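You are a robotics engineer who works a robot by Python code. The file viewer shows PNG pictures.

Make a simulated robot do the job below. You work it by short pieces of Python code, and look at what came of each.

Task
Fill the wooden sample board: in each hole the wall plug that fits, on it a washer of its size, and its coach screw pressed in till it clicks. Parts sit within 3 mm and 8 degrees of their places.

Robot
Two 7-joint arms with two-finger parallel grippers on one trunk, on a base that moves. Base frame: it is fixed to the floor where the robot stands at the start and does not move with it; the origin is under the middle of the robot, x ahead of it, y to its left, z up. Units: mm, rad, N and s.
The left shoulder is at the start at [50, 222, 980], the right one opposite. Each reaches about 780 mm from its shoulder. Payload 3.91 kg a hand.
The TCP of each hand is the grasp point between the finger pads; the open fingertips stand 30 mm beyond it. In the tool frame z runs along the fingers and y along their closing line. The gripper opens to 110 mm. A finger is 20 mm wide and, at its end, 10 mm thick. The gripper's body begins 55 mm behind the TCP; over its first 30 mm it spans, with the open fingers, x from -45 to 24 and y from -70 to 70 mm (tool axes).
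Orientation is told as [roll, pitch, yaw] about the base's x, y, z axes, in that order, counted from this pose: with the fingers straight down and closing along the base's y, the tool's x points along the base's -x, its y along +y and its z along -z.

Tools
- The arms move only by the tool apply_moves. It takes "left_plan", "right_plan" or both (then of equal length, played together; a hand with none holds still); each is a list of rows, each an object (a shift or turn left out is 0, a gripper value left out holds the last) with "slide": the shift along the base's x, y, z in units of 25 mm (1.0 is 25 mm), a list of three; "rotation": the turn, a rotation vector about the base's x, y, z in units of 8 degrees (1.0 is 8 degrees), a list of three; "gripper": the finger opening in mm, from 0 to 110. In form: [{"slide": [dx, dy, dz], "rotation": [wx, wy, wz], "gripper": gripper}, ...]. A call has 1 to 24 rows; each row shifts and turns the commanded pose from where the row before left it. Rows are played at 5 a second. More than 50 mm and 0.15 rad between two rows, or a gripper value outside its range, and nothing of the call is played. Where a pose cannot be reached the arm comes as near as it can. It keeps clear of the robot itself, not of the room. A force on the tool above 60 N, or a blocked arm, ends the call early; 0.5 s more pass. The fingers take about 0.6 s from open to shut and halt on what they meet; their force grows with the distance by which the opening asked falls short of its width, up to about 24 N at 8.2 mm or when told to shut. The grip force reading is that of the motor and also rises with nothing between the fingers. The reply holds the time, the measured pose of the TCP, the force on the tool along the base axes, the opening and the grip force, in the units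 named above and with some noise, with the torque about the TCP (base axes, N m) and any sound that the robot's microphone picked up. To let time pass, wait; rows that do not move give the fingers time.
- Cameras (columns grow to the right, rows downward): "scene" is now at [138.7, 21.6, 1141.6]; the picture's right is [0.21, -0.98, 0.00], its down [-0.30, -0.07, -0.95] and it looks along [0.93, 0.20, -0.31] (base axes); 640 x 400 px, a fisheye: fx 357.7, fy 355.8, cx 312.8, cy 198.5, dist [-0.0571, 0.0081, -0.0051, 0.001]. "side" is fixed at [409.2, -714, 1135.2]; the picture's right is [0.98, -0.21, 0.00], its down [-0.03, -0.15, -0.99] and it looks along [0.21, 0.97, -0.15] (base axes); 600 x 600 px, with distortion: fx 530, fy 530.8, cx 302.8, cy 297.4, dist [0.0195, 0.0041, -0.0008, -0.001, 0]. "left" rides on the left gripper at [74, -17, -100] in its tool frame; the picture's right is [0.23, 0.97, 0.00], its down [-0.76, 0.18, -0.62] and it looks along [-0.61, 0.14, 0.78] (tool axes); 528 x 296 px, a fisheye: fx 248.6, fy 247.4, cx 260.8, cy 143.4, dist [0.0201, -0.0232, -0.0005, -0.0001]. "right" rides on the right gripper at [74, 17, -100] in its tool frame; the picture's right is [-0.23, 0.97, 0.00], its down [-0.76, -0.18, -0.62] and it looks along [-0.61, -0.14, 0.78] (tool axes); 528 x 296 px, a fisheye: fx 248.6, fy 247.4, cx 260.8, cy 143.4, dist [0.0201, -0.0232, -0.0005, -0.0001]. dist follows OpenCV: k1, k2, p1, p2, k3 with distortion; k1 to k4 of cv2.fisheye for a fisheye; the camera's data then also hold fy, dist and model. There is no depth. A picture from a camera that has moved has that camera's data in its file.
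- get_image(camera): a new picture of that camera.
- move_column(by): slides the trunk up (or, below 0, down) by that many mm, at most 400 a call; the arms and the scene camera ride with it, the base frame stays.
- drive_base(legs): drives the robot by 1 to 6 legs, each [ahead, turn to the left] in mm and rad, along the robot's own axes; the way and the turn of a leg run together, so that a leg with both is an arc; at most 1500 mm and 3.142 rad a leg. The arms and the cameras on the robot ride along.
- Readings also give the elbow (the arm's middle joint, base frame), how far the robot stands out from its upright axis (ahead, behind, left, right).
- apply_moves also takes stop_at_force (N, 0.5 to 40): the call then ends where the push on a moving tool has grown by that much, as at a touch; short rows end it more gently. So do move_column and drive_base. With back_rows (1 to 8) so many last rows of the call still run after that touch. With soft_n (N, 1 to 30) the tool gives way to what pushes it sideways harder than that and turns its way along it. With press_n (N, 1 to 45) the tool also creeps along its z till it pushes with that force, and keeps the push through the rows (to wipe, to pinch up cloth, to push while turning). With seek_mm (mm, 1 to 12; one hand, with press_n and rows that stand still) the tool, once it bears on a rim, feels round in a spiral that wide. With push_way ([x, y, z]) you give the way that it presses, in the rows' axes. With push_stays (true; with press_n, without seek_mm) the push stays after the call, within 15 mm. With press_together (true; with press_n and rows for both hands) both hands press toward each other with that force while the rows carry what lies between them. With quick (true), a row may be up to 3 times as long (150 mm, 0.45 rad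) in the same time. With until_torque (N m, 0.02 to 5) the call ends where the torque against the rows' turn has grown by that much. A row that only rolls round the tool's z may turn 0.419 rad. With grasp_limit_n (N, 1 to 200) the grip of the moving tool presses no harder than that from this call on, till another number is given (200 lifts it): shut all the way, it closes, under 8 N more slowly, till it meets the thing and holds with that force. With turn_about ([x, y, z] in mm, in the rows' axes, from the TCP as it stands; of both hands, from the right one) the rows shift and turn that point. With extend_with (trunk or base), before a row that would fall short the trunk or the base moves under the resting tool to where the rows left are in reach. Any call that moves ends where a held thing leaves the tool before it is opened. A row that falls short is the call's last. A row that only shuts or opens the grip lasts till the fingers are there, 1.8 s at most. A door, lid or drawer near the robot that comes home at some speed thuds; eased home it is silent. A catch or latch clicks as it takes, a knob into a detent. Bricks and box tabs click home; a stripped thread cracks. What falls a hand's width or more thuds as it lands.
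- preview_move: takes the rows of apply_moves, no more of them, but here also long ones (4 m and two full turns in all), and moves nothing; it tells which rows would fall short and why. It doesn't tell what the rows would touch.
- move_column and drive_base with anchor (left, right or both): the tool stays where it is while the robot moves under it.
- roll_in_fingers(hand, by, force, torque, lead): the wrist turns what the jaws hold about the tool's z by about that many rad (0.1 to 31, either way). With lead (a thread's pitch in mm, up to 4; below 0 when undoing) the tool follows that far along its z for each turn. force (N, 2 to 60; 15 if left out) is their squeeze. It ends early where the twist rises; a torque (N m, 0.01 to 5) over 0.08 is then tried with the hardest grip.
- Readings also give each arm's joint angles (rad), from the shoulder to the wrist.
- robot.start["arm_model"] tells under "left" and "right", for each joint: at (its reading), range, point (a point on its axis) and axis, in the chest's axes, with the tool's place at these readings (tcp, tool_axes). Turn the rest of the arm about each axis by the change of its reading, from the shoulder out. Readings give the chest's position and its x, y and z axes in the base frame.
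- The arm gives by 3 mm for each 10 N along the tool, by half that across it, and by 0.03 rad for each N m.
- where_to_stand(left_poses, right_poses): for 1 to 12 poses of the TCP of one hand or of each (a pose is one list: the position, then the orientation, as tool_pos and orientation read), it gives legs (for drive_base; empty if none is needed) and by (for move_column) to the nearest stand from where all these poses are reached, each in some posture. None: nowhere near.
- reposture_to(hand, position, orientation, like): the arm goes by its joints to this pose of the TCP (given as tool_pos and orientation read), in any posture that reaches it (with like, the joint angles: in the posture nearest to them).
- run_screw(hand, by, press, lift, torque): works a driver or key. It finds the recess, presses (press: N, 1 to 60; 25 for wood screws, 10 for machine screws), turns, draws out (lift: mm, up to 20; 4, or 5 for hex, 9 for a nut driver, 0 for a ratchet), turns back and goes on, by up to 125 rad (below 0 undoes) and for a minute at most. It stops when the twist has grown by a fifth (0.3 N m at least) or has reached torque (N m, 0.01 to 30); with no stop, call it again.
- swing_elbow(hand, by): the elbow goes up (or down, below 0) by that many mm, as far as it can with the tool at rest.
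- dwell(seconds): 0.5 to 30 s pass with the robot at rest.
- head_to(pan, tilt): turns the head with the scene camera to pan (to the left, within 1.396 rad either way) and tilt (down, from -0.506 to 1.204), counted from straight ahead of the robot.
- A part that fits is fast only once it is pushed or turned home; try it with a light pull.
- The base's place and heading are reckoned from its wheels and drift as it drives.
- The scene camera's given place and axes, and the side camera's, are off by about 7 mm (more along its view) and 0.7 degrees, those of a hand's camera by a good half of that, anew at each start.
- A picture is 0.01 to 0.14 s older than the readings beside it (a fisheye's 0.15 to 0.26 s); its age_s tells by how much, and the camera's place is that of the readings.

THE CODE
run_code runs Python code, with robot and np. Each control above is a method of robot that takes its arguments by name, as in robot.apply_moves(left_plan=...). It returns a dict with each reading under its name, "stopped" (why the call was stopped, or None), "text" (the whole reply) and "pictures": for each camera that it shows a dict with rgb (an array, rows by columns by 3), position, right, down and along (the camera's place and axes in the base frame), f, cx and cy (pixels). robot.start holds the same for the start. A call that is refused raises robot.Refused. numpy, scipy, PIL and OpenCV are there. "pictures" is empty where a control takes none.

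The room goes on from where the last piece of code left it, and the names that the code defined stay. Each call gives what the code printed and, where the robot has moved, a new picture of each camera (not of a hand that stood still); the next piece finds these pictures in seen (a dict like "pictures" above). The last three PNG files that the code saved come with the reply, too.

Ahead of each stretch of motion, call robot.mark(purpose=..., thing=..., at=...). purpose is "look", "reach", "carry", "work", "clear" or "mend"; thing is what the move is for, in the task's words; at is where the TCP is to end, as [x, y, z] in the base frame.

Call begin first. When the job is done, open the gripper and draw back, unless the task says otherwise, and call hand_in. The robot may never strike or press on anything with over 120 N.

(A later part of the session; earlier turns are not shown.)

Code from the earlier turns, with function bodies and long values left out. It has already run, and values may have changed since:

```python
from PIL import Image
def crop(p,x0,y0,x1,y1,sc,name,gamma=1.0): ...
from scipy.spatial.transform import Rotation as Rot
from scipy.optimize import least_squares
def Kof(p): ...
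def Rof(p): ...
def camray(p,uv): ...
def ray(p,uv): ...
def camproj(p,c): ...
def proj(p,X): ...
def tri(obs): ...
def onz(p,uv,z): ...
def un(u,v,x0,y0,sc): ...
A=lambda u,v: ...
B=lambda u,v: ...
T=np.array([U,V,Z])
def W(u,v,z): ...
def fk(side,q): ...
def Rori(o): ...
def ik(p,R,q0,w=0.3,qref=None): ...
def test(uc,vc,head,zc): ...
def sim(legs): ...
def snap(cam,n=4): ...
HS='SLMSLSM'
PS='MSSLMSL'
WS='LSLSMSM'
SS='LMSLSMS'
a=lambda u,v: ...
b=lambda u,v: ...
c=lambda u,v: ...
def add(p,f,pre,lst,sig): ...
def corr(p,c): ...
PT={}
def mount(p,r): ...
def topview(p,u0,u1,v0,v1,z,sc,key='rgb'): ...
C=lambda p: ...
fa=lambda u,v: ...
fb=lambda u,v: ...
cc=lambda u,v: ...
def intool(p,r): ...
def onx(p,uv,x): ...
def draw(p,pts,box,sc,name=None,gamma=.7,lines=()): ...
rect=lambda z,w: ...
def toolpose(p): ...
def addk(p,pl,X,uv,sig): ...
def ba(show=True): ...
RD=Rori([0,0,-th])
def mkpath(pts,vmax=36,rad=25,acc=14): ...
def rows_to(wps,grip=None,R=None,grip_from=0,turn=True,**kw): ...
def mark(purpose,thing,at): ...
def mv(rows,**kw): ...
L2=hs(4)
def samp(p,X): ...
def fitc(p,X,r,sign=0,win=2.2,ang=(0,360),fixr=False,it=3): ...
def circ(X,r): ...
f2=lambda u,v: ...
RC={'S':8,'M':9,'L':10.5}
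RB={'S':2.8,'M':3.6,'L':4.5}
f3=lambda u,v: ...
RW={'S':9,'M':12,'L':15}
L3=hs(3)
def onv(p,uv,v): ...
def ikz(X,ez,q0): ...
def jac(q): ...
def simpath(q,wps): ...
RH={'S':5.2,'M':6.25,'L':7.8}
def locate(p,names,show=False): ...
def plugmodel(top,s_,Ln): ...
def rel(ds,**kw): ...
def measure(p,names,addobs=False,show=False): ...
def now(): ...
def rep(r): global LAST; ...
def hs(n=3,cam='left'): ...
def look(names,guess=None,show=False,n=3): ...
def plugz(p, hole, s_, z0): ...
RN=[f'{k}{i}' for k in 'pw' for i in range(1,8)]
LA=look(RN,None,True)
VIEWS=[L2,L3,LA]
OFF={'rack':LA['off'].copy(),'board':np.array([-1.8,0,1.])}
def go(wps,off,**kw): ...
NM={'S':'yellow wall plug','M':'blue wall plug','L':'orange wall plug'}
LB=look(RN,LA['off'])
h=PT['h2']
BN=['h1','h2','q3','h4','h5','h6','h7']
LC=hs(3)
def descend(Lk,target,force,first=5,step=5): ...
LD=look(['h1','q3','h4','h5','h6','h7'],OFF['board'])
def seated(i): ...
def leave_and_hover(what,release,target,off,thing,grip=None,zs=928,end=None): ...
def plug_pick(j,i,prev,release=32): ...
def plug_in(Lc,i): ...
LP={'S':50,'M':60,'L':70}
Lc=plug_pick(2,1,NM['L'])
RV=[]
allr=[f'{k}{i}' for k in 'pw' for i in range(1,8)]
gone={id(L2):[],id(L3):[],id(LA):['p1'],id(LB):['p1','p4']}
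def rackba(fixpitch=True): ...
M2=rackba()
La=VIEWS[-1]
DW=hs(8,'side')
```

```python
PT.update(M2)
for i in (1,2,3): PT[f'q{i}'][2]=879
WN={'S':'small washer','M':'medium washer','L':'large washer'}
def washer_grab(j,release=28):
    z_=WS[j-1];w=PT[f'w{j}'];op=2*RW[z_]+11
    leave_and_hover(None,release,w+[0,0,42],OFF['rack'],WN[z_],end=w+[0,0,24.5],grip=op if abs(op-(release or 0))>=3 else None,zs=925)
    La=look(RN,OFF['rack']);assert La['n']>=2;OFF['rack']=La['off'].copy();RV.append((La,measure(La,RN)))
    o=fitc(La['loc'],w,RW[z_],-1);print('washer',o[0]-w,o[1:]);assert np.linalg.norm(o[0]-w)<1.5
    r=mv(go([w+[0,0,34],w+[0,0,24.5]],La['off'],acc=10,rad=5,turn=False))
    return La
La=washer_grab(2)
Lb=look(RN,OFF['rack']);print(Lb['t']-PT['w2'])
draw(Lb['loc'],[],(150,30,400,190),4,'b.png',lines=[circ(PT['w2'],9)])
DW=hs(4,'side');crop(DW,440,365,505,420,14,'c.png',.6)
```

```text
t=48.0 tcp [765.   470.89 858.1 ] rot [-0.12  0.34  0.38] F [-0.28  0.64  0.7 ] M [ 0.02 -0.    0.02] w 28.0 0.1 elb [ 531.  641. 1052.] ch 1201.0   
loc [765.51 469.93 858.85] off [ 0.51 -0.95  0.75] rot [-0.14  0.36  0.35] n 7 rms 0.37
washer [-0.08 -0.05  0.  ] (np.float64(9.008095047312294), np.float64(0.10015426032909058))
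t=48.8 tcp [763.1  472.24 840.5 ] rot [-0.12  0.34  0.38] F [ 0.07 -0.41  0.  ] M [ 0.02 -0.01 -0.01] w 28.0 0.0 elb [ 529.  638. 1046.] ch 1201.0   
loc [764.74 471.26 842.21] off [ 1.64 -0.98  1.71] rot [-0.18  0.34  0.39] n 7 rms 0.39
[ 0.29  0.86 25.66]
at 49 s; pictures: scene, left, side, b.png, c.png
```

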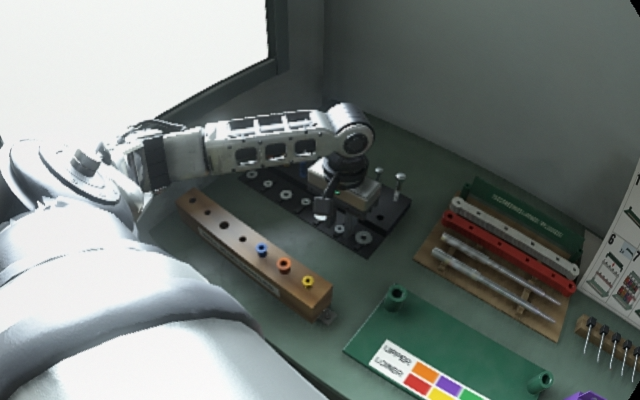

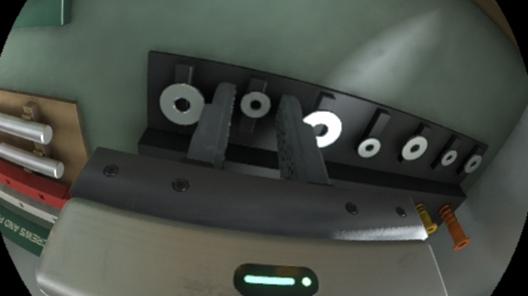

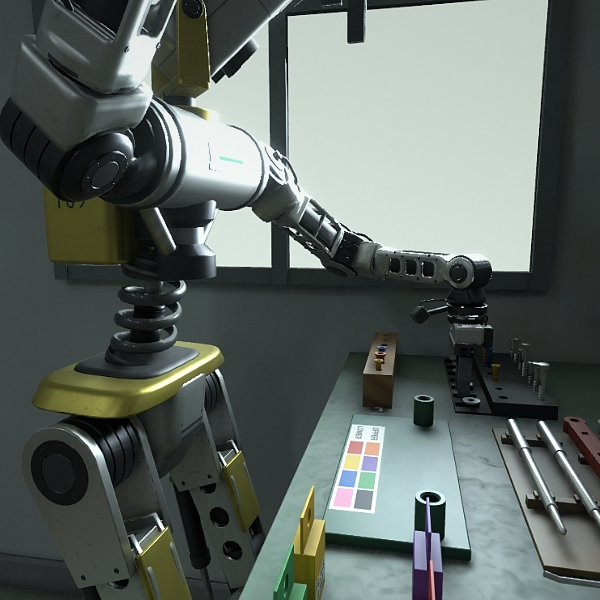

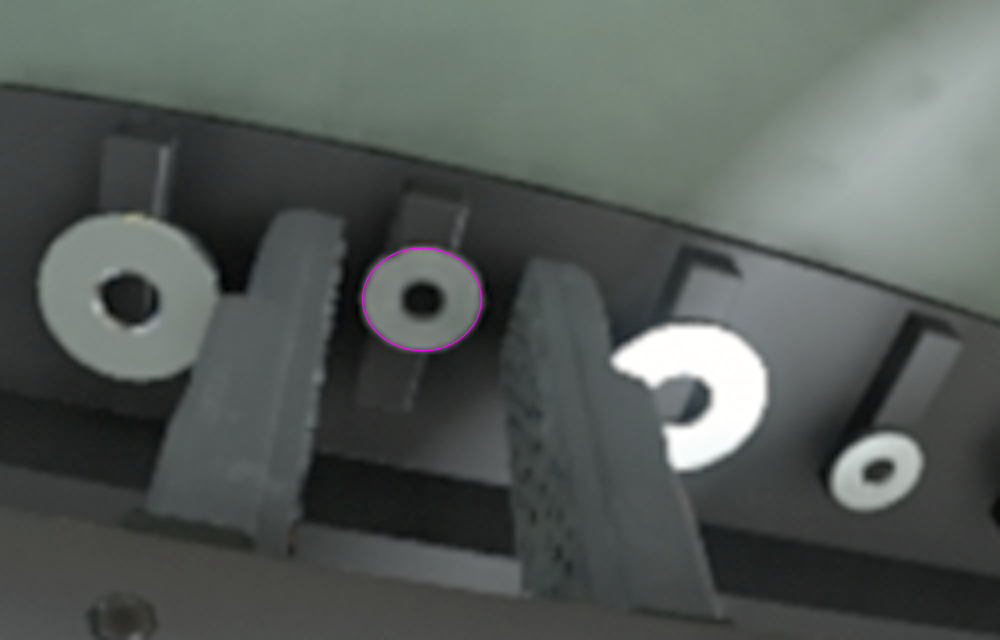

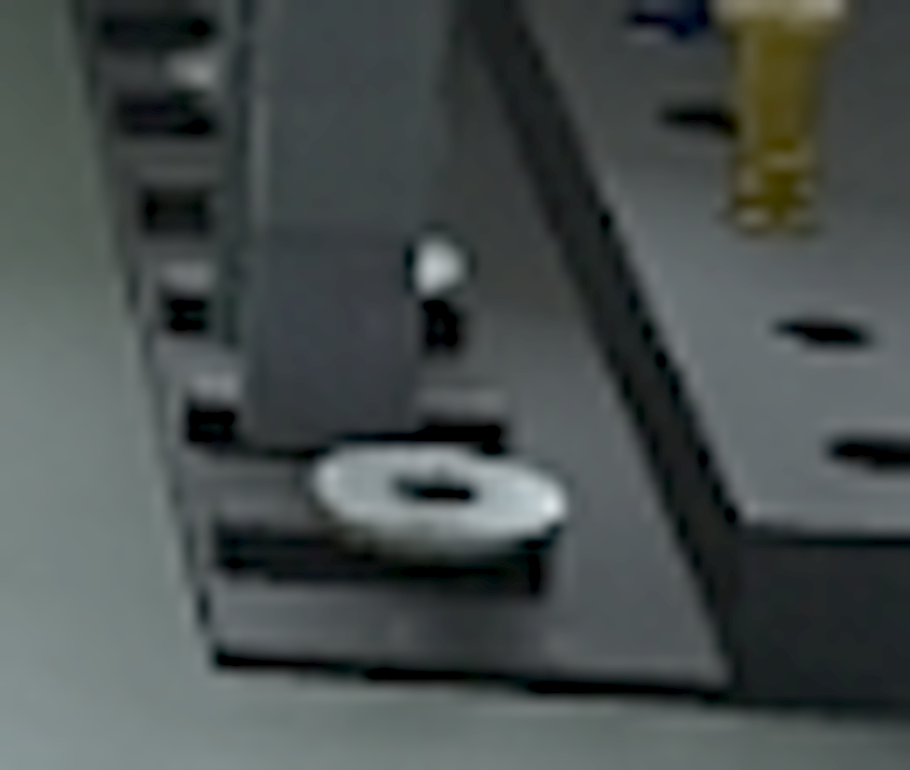

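```python
def rows_to(wps,grip=None,R=None,grip_from=0,turn=.6,**kw):
    t,Rt=now();P=mkpath([t]+list(wps),**kw);d=np.diff(P,axis=0)@T;n=len(d)
    rv=Rot.from_matrix((RD if R is None else R)@Rt.T).as_rotvec()*turn
    rows=[{'slide':(x/25).tolist(),'rotation':(rv/n/np.radians(8)).tolist()} for x in d]
    if grip is not None: rows[min(grip_from,n-1)]['gripper']=float(grip)
    return rows
HELD={}
def washer_carry(j,i):
    z_=WS[j-1];assert z_==HS[i-1];w=PT[f'w{j}'];q=PT[f'q{i}']
    r=mv([{'gripper':0}]);RN.remove(f'w{j}')
    assert not r['stopped'] and abs(r['left_grip_width']-2*RW[z_]+.8)<1.8
    Lb=look(RN,OFF['rack']);d=Lb['t'][2]-w[2];HELD['d']=d
    o=fitc(Lb['loc'],Lb['t']-[0,0,d],RW[z_],0);print('in hand',o[0]-Lb['t'],o[1:])
    t0,_=now();hz=d+3+7
    mark('carry',WN[z_],q+[0,0,d+3])
    r=mv(rows_to([t0+[0,0,45],np.r_[t0[0]-45,t0[1],q[2]+hz+12],q+[45,0,hz+12]-OFF['board'],q+[0,0,hz]-OFF['board']],rad=30,acc=11))
    Lc=look([n for n in BN if n[1]!=str(i)],OFF['board'],True);OFF['board']=Lc['off'].copy()
    o=fitc(Lc['loc'],Lc['t']-[0,0,d],RW[z_],0);HELD['c']=o[0]-Lc['t'];print('in hand',HELD['c'],o[1:],'err',o[0]-q)
    draw(Lc['loc'],[],(200,45,340,145),7,'a.png',lines=[circ(*o[:2]),circ(q,RC[z_])])
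    return Lc
Lc=washer_carry(2,1)
DW=hs(4,'side');crop(DW,360,325,405,380,14,'c.png',.7)
```

```text
t=49.4 tcp [764.34 471.15 840.4 ] rot [-0.12  0.34  0.38] F [ 0.51 -0.43  0.7 ] M [-0.   -0.02  0.01] w 16.9 24.2 elb [ 531.  637. 1045.] ch 1201.0   {'left_mean force': [-0.13, -0.07, 0.23]}
loc [764.89 470.62 840.69] off [ 0.55 -0.52  0.29] rot [-0.16  0.36  0.37] n 6 rms 0.21
in hand [ -0.44  -0.17 -24.14] (np.float64(8.99296048898877), np.float64(0.19973789671134945))
t=51.9 tcp [614.   426.36 912.5 ] rot [ 0.    0.17 -0.14] F [ 0.31  0.03 -0.4 ] M [0.03 0.01 0.01] w 16.9 23.7 elb [ 485.  680. 1085.] ch 1201.0   
loc [612.05 428.6  912.41] off [-1.96  2.25 -0.09] rot [-0.23  0.19 -0.06] n 4 rms 0.62
q2 [613.26 473.33 879.  ] [-0.08  0.03  0.  ] 10.44 0.1 True
q3 [613.66 518.15 879.  ] [ 0.03 -0.15  0.  ] 9.13 0.14 True
h4 [614.1  563.58 861.  ] [0.18 0.28 0.  ] 5.9 0.08 False
h5 [614.43 608.77 861.  ] [0.22 0.47 0.  ] 8.26 0.14 True
h6 [614.03 652.83 861.  ] [-0.47 -0.47  0.  ] 4.87 0.46 False
h7 [614.67 698.06 861.  ] [-0.12 -0.24  0.  ] 6.11 0.21 True
in hand [ -0.21  -0.45 -24.14] (np.float64(8.674076658103091), np.float64(0.22291919369113966)) err [-1.21 -0.15  9.27]
at 52 s; pictures: scene, left, side, a.png, c.png
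```

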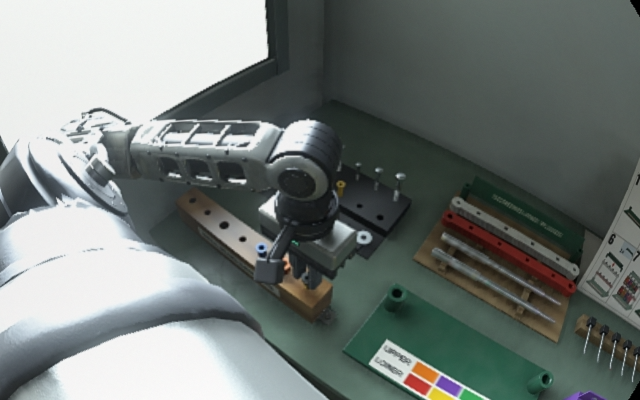

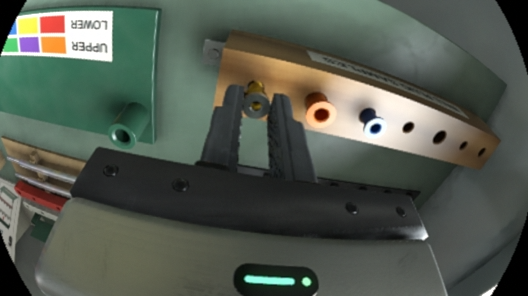

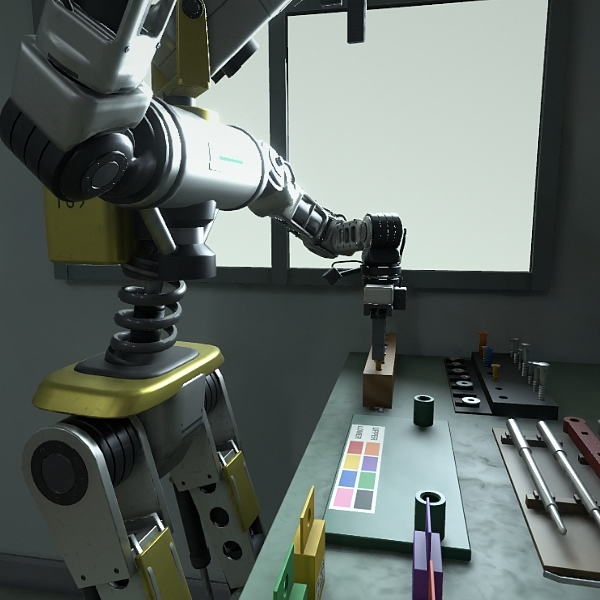

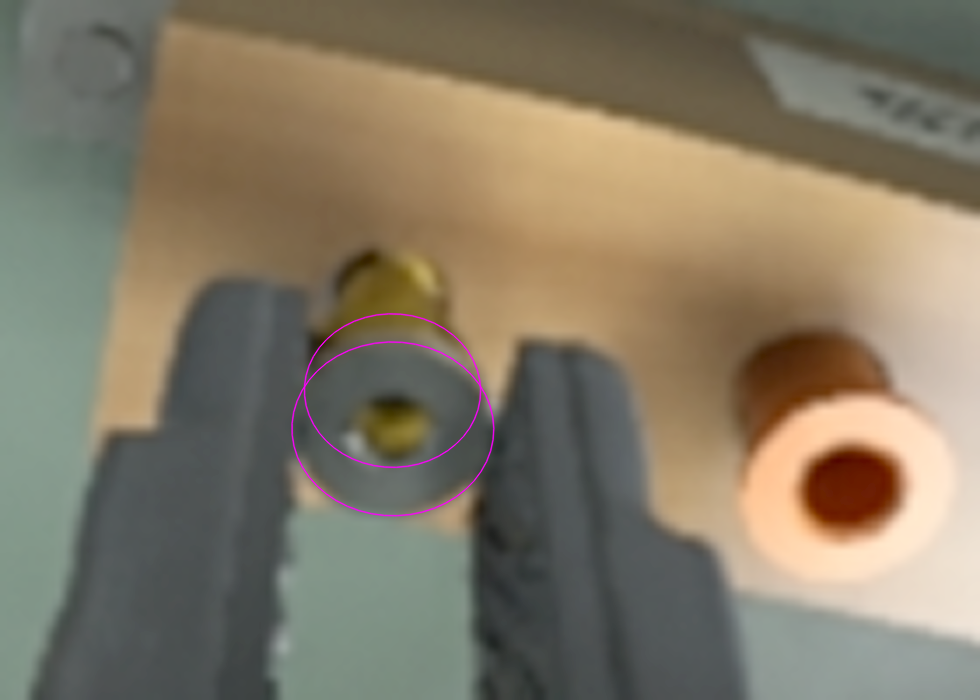

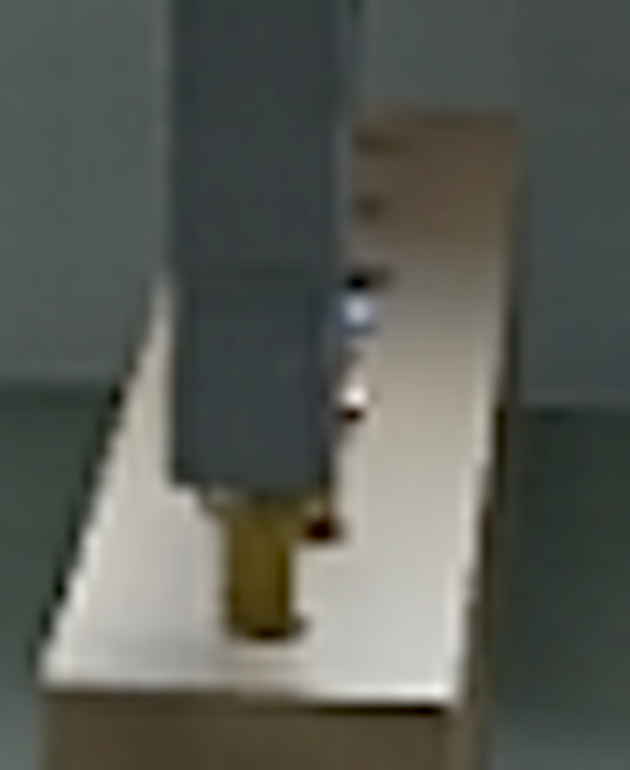

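```python
def washer_down(Lc,i,adj=(0,0,0)):
    z_=HS[i-1];q=PT[f'q{i}']
    r=descend(Lc,q+[0,0,3-1.5]-HELD['c']+adj,2.5,first=3,step=2)
    Ld=look([n for n in BN if n[1]!=str(i)],OFF['board'])
    o=fitc(Ld['loc'],Ld['t']+HELD['c'],RW[z_],0);print('err',o[0]-q,o[1:])
    draw(Ld['loc'],[],(200,55,340,145),7,'a.png',lines=[circ(q+[0,0,3],RW[z_]),circ(PT[f'h{i}'],RH[z_]+.7)])
    return Ld
Ld=washer_down(Lc,1,(-.2,0,0))
DW=hs(4,'side');crop(DW,360,325,405,380,14,'c.png',.7)
```

```text
t=53.5 tcp [614.59 426.51 906.3 ] rot [ 0.    0.06 -0.14] F [-1.1   0.28  0.5 ] M [-0.02  0.04  0.02] w 16.9 23.7 elb [ 481.  682. 1079.] ch 1201.0 STOP: stopped in row 4 (left hand): the force on the tool changed by as much as was asked; the commanded pose now li 
loc [613.42 428.43 906.16] off [-1.17  1.92 -0.14] rot [-0.21  0.06  0.03] n 5 rms 0.62
err [ 0.21 -0.38  3.02] (np.float64(8.699330821918116), np.float64(0.2298692222447194))
at 53 s; pictures: scene, left, side, a.png, c.png
```

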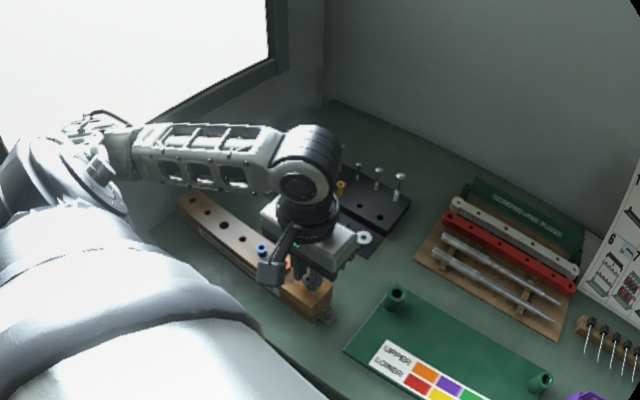

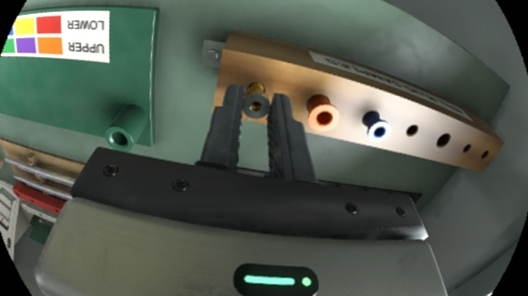

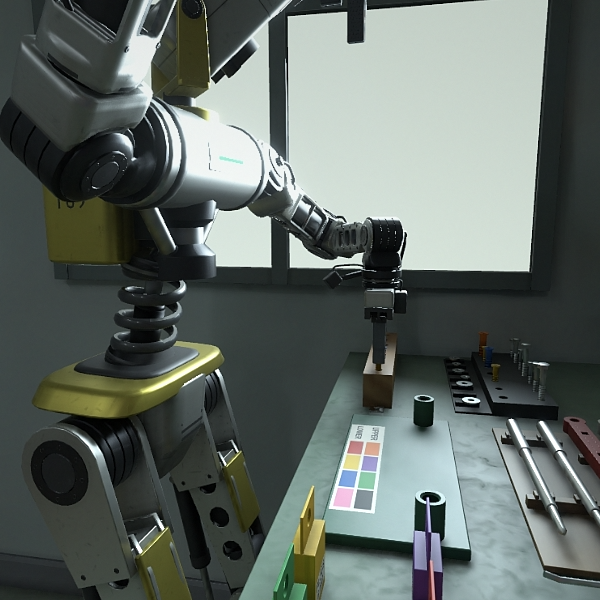

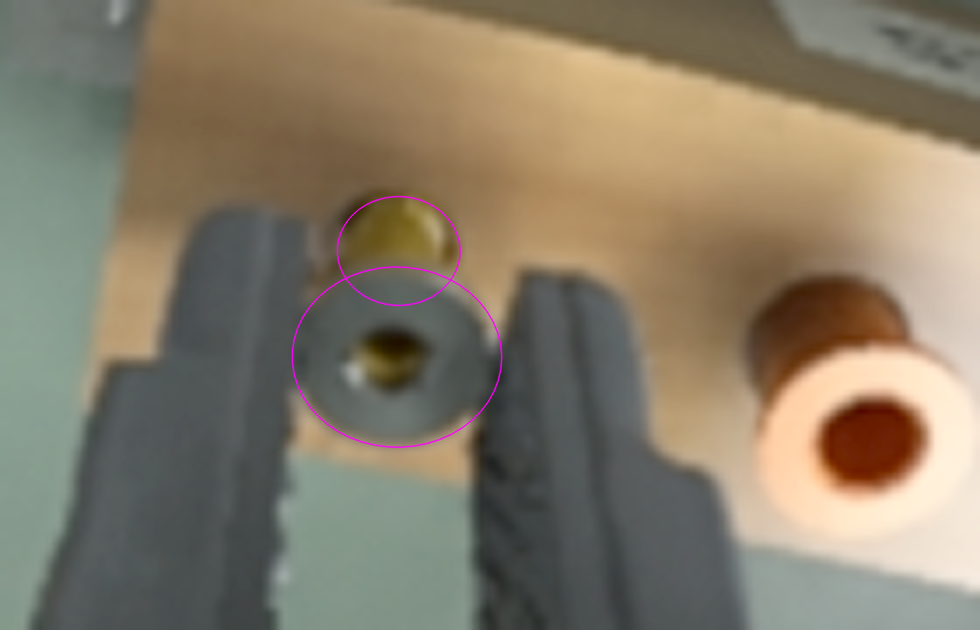

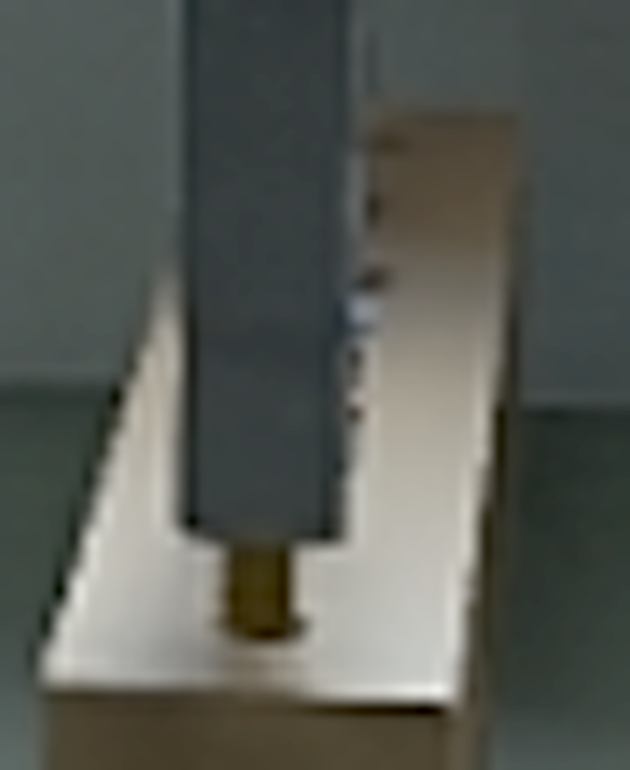

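```python
def measure(p,names,addobs=False,show=False):
    pc=C(p) if 'loc' not in p else p['loc'];out={}
    for n in names:
        i=int(n[1])-1;X=PT[n];uv=proj(pc,X@T)[0]
        if not(5<uv[0]<520 and 1<uv[1]<290): continue
        if 70<uv[0]<425 and uv[1]>150+(uv[0]-100)*.15: continue
        try:
            if n[0]=='h': r0=RH[HS[i]]+.3;o=fitc(pc,X,r0,1,3);Xc=o[0]
            elif n[0]=='w': r0=RW[WS[i]];o=fitc(pc,X,r0,-1,3);Xc=o[0]
            elif n[0]=='x': r0=RW[HS[i]];o=fitc(pc,X,r0,0,2.5);Xc=o[0]
            elif n[0]=='e': r0=RH[PS[i]]+.3;o=fitc(pc,X,r0,1,2.5);Xc=o[0]
            else:
                z_=(PS if n[0]=='p' else HS)[i]
                o=fitc(pc,X,RC[z_],0);o2=fitc(pc,o[0],RB[z_]+.3,1,1.5);Xc=(o[0]+o2[0])/2;r0=RC[z_]
        except TypeError: continue
        good=abs(o[1]-r0)<.7 and o[2]<.28
        if show: print(n,Xc,Xc-X,round(o[1],2),round(o[2],2),good)
        if good: out[n]=proj(pc,Xc@T)[0]
    return out
def washered(i,Ld):
    PT[f'x{i}']=np.r_[(Ld['t']+HELD['c'])[:2],882];BN[i-1]=f'x{i}'
washered(1,Ld)
La=washer_grab(1,27)
Lc=washer_carry(1,2)
```

```text
t=56.1 tcp [774.04 426.93 856.3 ] rot [ 0.    0.06 -0.19] F [ 0.06  1.12 -0.8 ] M [-0.01  0.01 -0.01] w 40.8 0.1 elb [ 552.  609. 1037.] ch 1201.0   
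loc [775.65 426.9  857.3 ] off [ 1.61 -0.04  1.  ] rot [-0.08  0.07 -0.2 ] n 6 rms 0.52
washer [-0.09 -0.02  0.  ] (np.float64(14.918192445294332), np.float64(0.10177217662640903))
t=57.1 tcp [772.76 425.61 839.9 ] rot [-0.06  0.06 -0.14] F [-0.3   0.19  0.1 ] M [ 0.01  0.02 -0.01] w 40.8 0.3 elb [ 550.  609. 1032.] ch 1201.0   
t=57.6 tcp [772.76 425.61 839.7 ] rot [-0.06  0.06 -0.14] F [ 0.57 -0.3  -0.4 ] M [-0.03  0.01  0.03] w 28.7 24.5 elb [ 550.  609. 1032.] ch 1201.0   {'left_mean force': [-0.13, 0.22, -0.04]}
loc [774.1  425.76 840.56] off [1.34 0.15 0.86] rot [-0.04  0.08 -0.13] n 5 rms 0.19
in hand [ -0.21  -0.62 -23.94] (np.float64(14.813391894517343), np.float64(0.1401507230374408))
t=60.0 tcp [615.41 469.63 914.5 ] rot [-0.06  0.06 -0.14] F [-0.26  0.1   0.2 ] M [-0.03  0.02 -0.03] w 28.7 23.8 elb [ 457.  706. 1136.] ch 1201.0   
loc [614.87 471.48 914.96] off [-0.54  1.84  0.46] rot [-0.27  0.07 -0.07] n 6 rms 0.86
x1 [613.16 428.   882.  ] [-0.05  0.03  0.  ] 8.77 0.11 True
q3 [613.56 518.13 879.  ] [-0.07 -0.17  0.  ] 9.07 0.06 True
h4 [614.09 563.39 861.  ] [0.17 0.09 0.  ] 5.95 0.07 True
h5 [614.41 608.57 861.  ] [0.2  0.27 0.  ] 8.44 0.09 True
h6 [614.43 653.8  861.  ] [-0.07  0.5   0.  ] 5.74 0.19 True
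h7 [614.46 697.5  861.  ] [-0.33 -0.8   0.  ] 5.92 0.16 True
in hand [ -0.6   -0.85 -23.94] (np.float64(14.952649099240507), np.float64(0.27073198081999994)) err [ 0.93 -2.67 12.02]
at 60 s; pictures: scene, left, side, a.png
```

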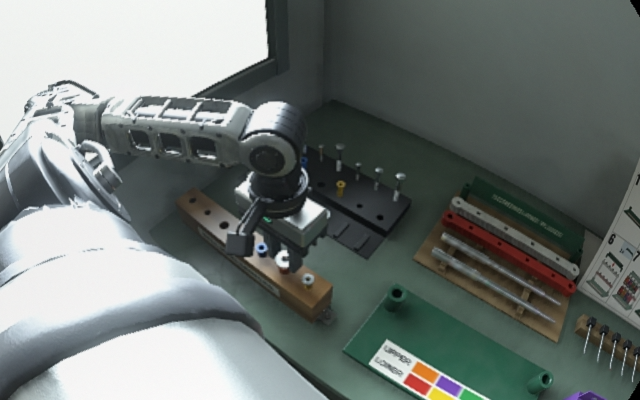

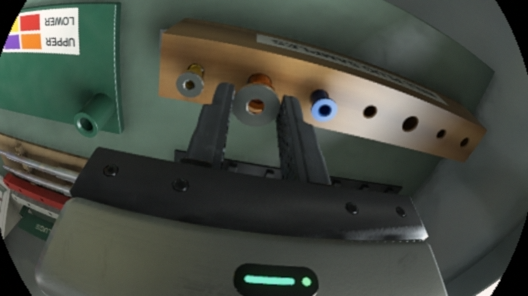

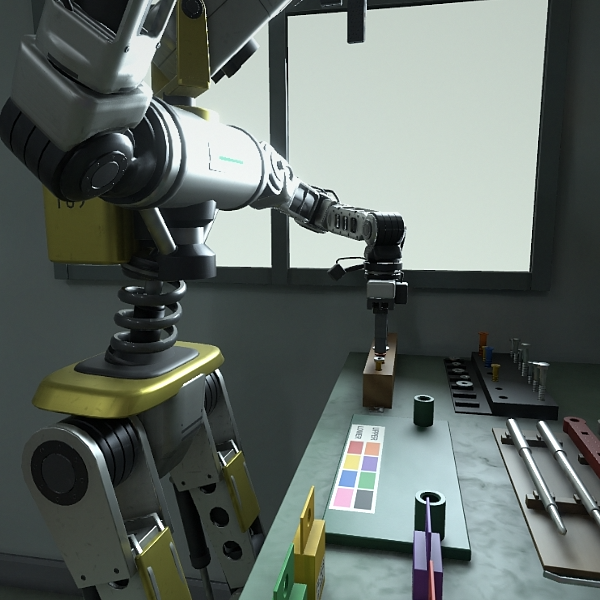

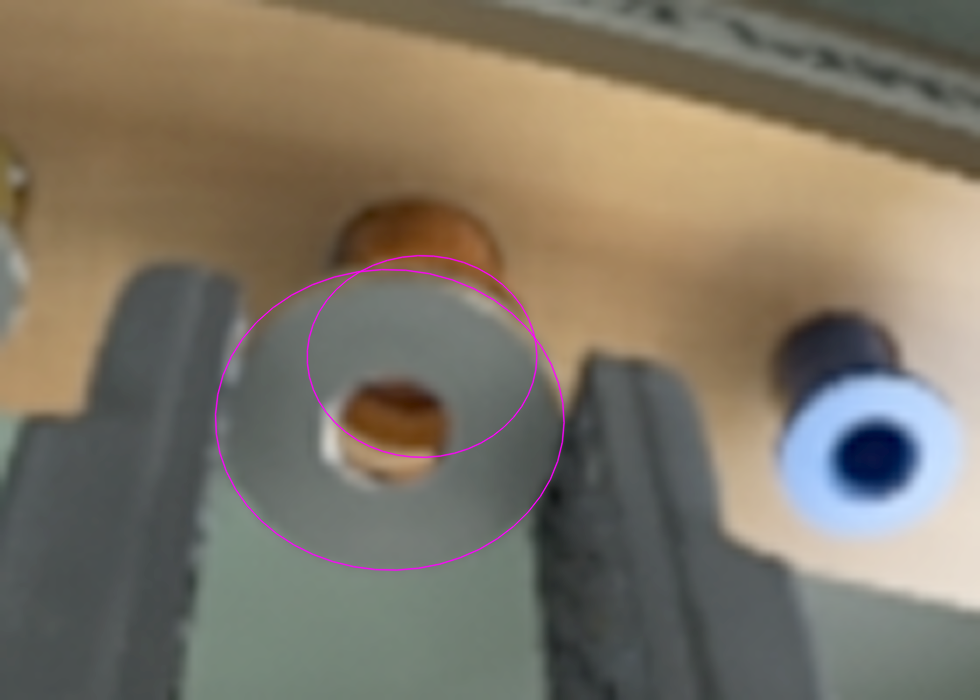

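```python
HELD['c']=np.array([-.1,-.35,-23.94])
Ld=washer_down(Lc,2);print(Ld['t']+HELD['c']-PT['q2'])
```

```text
t=61.6 tcp [613.57 473.85 905.1 ] rot [-0.06  0.06  0.38] F [ 0.19 -0.68  0.4 ] M [-0.03  0.01 -0.03] w 28.7 23.7 elb [ 452.  708. 1141.] ch 1201.0 STOP: stopped in row 5 (left hand): the force on the tool changed by as much as was asked; the commanded pose now li 
loc [611.62 474.28 906.83] off [-1.95  0.43  1.73] rot [-0.43  0.11  0.35] n 5 rms 0.73
err [-2.4   0.09  3.89] (np.float64(14.957001609072298), np.float64(0.22385522249692524))
[-1.82  0.63  3.89]
at 62 s; pictures: scene, left, side, a.png
```

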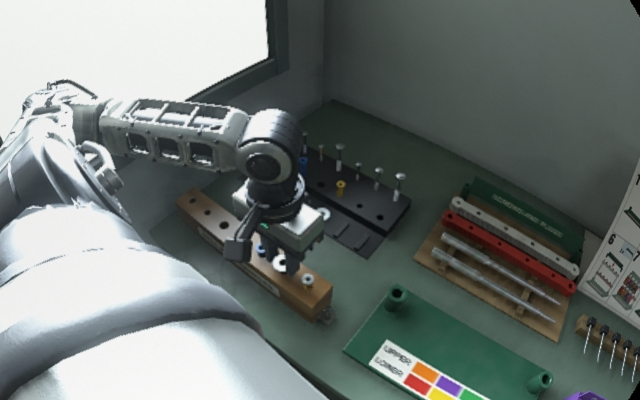

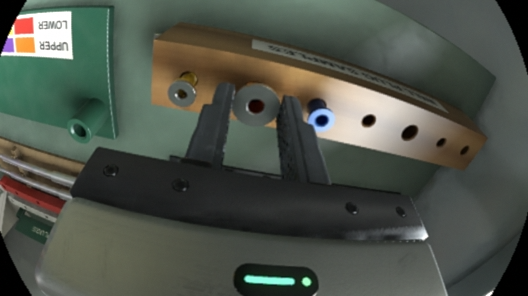

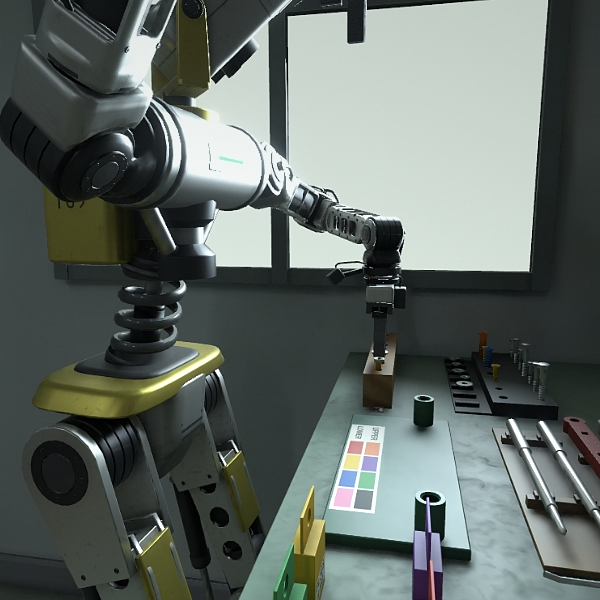

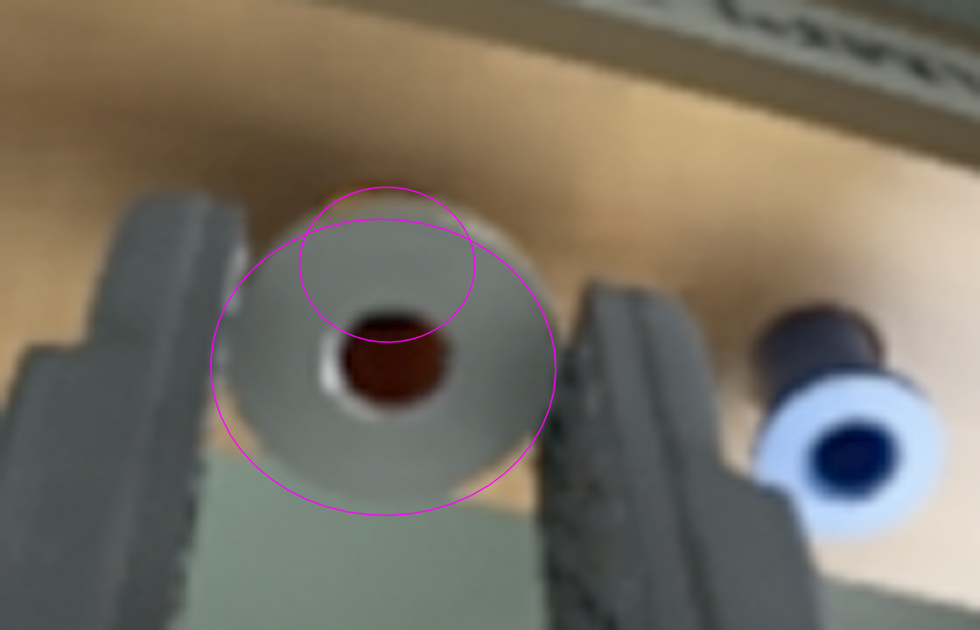

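```python
def nudge(Ld,i,g=.8):
    q=PT[f'q{i}'];e=(q-Ld['t']-HELD['c'])*g
    r=mv(rel([[e[0],e[1],0]]))
    Ld=look([n for n in BN if n[1]!=str(i)],OFF['board']);print('err',Ld['t']+HELD['c']-q)
    draw(Ld['loc'],[],(200,55,340,145),7,'a.png',lines=[circ(q+[0,0,3],RW[HS[i-1]])]);return Ld
Ld=nudge(Ld,2)
```

```text
t=62.1 tcp [614.58 471.78 907.  ] rot [-0.06  0.23  0.26] F [-1.   -0.22  0.1 ] M [0.01 0.02 0.  ] w 28.7 23.5 elb [ 453.  708. 1136.] ch 1201.0   
loc [611.85 474.09 906.63] off [-2.73  2.31 -0.37] rot [-0.18  0.35  0.41] n 6 rms 0.86
err [-1.59  0.44  3.69]
at 62 s; pictures: scene, side, a.png
```

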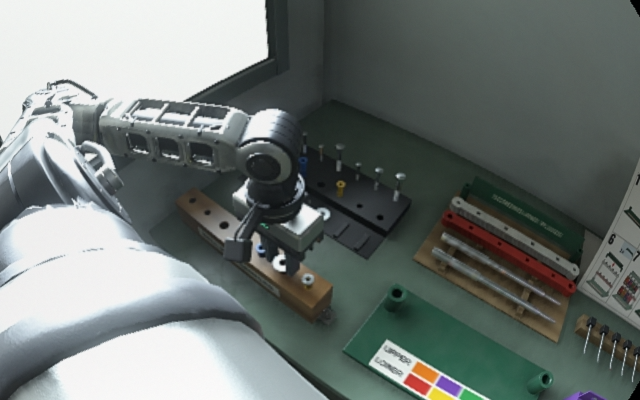

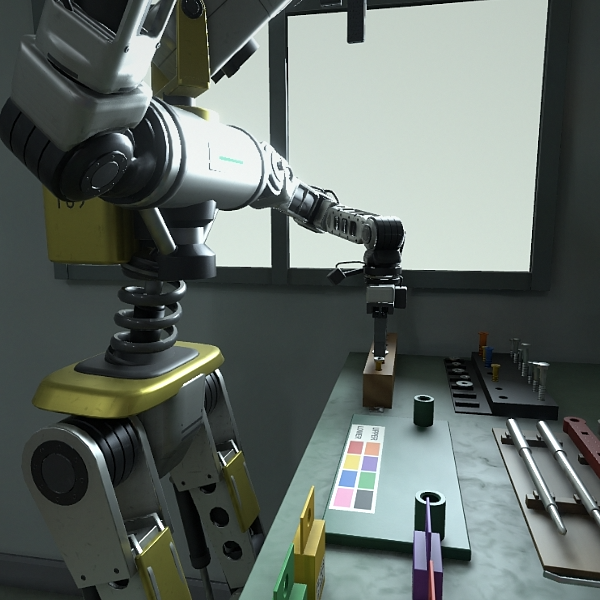

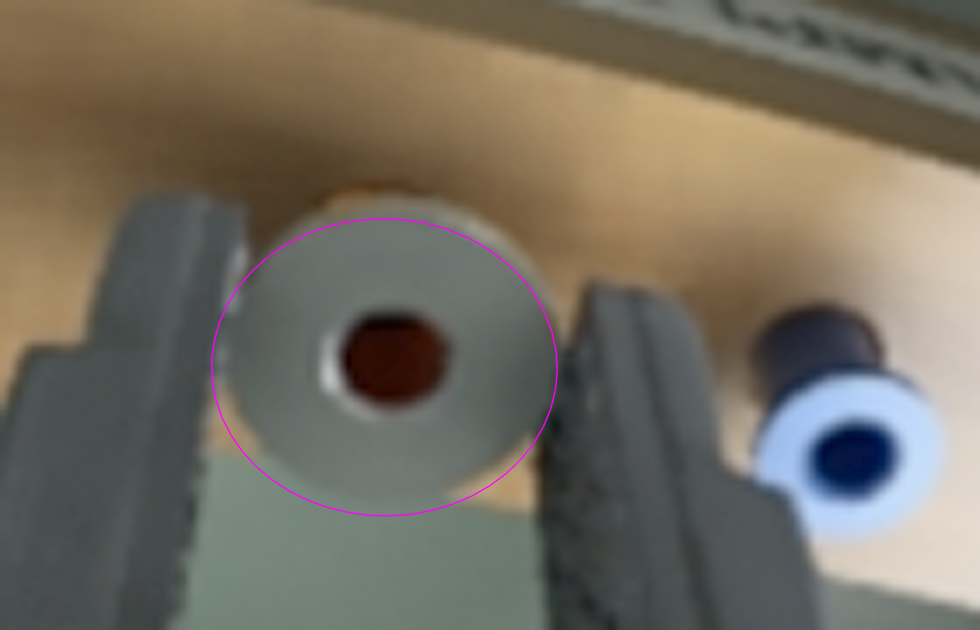

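```python
washered(2,Ld)
La=washer_grab(5,38)
Lc=washer_carry(5,3)
```

```text
t=65.0 tcp [769.21 600.72 857.  ] rot [ 0.06  0.11 -0.14] F [-0.24  0.55 -0.8 ] M [ 0.04  0.01 -0.02] w 35.1 0.1 elb [ 493.  678. 1084.] ch 1201.0   
loc [769.99 598.98 857.97] off [ 0.78 -1.74  0.97] rot [-0.08  0.14 -0.13] n 5 rms 0.66
washer [0.06 0.03 0.  ] (np.float64(11.904754486889713), np.float64(0.07502261475178074))
t=66.0 tcp [769.59 603.61 839.3 ] rot [ 0.06 -0.   -0.14] F [-0.84  0.18 -0.7 ] M [-0.03 -0.   -0.02] w 35.1 0.1 elb [ 495.  675. 1078.] ch 1201.0   
t=66.5 tcp [769.51 603.79 839.1 ] rot [ 0.06  0.11 -0.14] F [ 0.69 -0.57  0.3 ] M [-0.03 -0.   -0.04] w 22.9 23.9 elb [ 495.  675. 1078.] ch 1201.0   {'left_mean force': [-0.09, 0.02, 0.04]}
loc [769.92 601.1  841.05] off [ 0.41 -2.69  1.95] rot [-0.04  0.12 -0.1 ] n 4 rms 0.33
in hand [ -0.06  -0.41 -24.49] (np.float64(11.891137091445723), np.float64(0.14824397782779108))
t=69.0 tcp [613.33 516.63 914.3 ] rot [ 0.06  0.11 -0.02] F [-0.23  1.53 -0.6 ] M [ 0.02 -0.01  0.01] w 22.9 23.9 elb [ 443.  718. 1214.] ch 1201.0   
loc [611.17 516.72 914.59] off [-2.16  0.09  0.29] rot [-0.02  0.25  0.12] n 6 rms 1.44
x1 [613.17 428.12 882.  ] [-0.05  0.14  0.  ] 8.79 0.22 True
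x2 [611.75 473.14 882.  ] [ 0.  -0.6  0. ] 14.82 0.15 True
h4 [614.08 563.62 861.  ] [0.16 0.32 0.  ] 5.74 0.13 True
h5 [614.56 608.59 861.  ] [0.35 0.29 0.  ] 8.49 0.08 True
h6 [614.27 652.86 861.  ] [-0.23 -0.44  0.  ] 4.86 0.17 True
h7 [614.7 698.2 861. ] [-0.09 -0.1   0.  ] 6.06 0.2 True
in hand [ -0.4   -0.65 -24.49] (np.float64(11.920094690286415), np.float64(0.35643712694218976)) err [-2.86 -2.23 11.1 ]
at 69 s; pictures: scene, left, side, a.png
```

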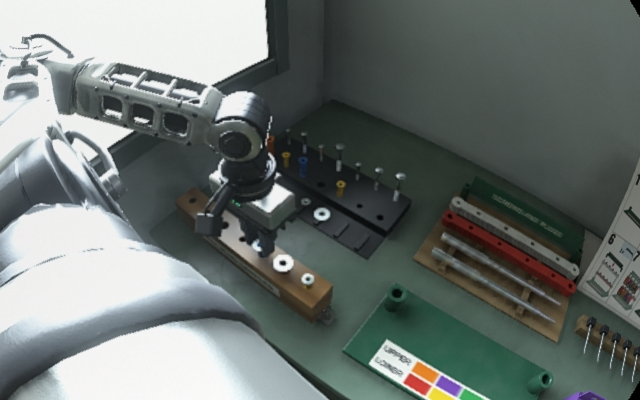

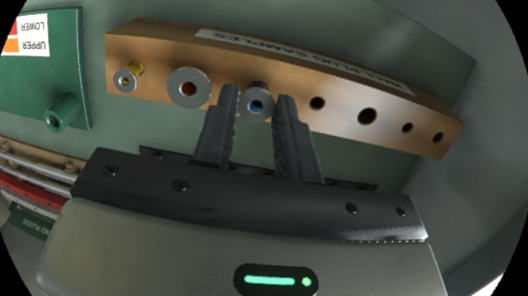

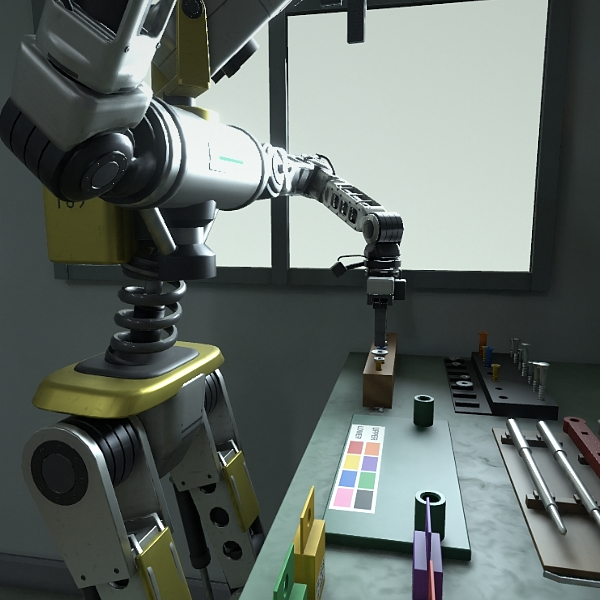

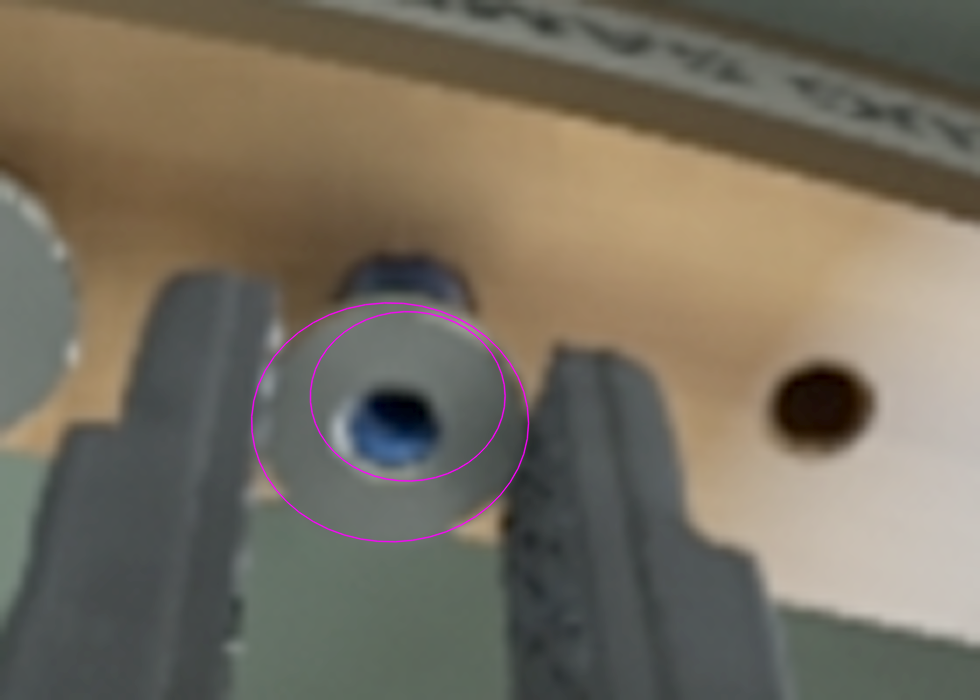

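```python
PT['x2'][:2]=[611.75,473.0];PT['x1'][:2]=[613.17,428.0]
def washer_set(Lc,i):
    q=PT[f'q{i}'];nm=[n for n in BN if n[1]!=str(i)]
    e=q+[0,0,3+3.2]-HELD['c']-Lc['t']
    if np.hypot(*e[:2])>.7 and e[2]<-1:
        mv(rel([e*[.6,.6,.5],e*[.4,.4,.5]]));Lc=look(nm,OFF['board']);print('mid err',Lc['t']+HELD['c']-q)
    e=q+[0,0,3-1.8]-HELD['c']-Lc['t'];n=max(1,int(np.ceil((-e[2]-1)/2)))
    mv(rel([[e[0],e[1],-1]]+[[0,0,(e[2]+1)/n]]*n),stop_at_force=2.5)
    Ld=look(nm,OFF['board']);print('err',Ld['t']+HELD['c']-q)
    draw(Ld['loc'],[],(200,55,340,145),7,'b.png',lines=[circ(q+[0,0,3],RW[HS[i-1]])]);return Ld
HELD['c']=np.array([-.1,-.3,-24.49])
Ld=washer_set(Lc,3)
# screws, from views already taken
ims=[]
for p_ in (L2,LA,VIEWS[4]):
    locate(p_,[n for n in allr if n not in gone.get(id(p_),['p1','p4'])])
SZ={'S':866.5,'M':876.5,'L':886.5}
for p_ in (L2,LA,VIEWS[4]):
    row=[]
    for j in range(7,0,-1):
        v=422.7+45*(j-1);im=topview(p_['loc'],871,899,v-14,v+14,SZ[SS[j-1]],7).copy();im=(255*(im/255.)**.7).astype(np.uint8);im[98,::4]=255,0,0;im[::4,98]=255,0,0;row.append(im)
    ims.append(np.hstack(row))
Image.fromarray(np.vstack(ims)).save('c.png')
```

```text
t=69.7 tcp [615.03 518.24 909.  ] rot [ 0.06  0.11 -0.02] F [-0.26 -0.66 -0.1 ] M [-0.   -0.02  0.03] w 22.9 24.6 elb [ 438.  718. 1212.] ch 1201.0   
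loc [612.74 518.07 910.18] off [-2.28 -0.18  1.18] rot [-0.08  0.21  0.15] n 6 rms 1.01
mid err [-0.99 -0.53  6.69]
t=71.0 tcp [616.99 517.24 905.5 ] rot [ 0.06 -0.   -0.14] F [-0.14  0.81  0.5 ] M [ 0.01 -0.02 -0.02] w 22.9 24.1 elb [ 440.  719. 1205.] ch 1201.0 STOP: stopped in row 4 (left hand): the force on the tool changed by as much as was asked; the commanded pose now li 
loc [615.21 518.63 905.81] off [-1.78  1.39  0.31] rot [0.09 0.09 0.14] n 6 rms 0.9
err [1.48 0.03 2.32]
loc [823.05 423.14 920.56] off [-0.28  1.52 -0.5 ] rot [ 0.13 -0.15 -0.11] n 14 rms 0.23
loc [826.01 555.46 924.16] off [-0.99 -2.62  0.46] rot [ 0.05  0.16 -0.01] n 10 rms 0.33
loc [826.97 469.68 895.35] off [ 0.16 -0.59  0.15] rot [ 0.08 -0.1  -0.11] n 10 rms 0.39
at 71 s; pictures: scene, left, side, b.png, c.png
```

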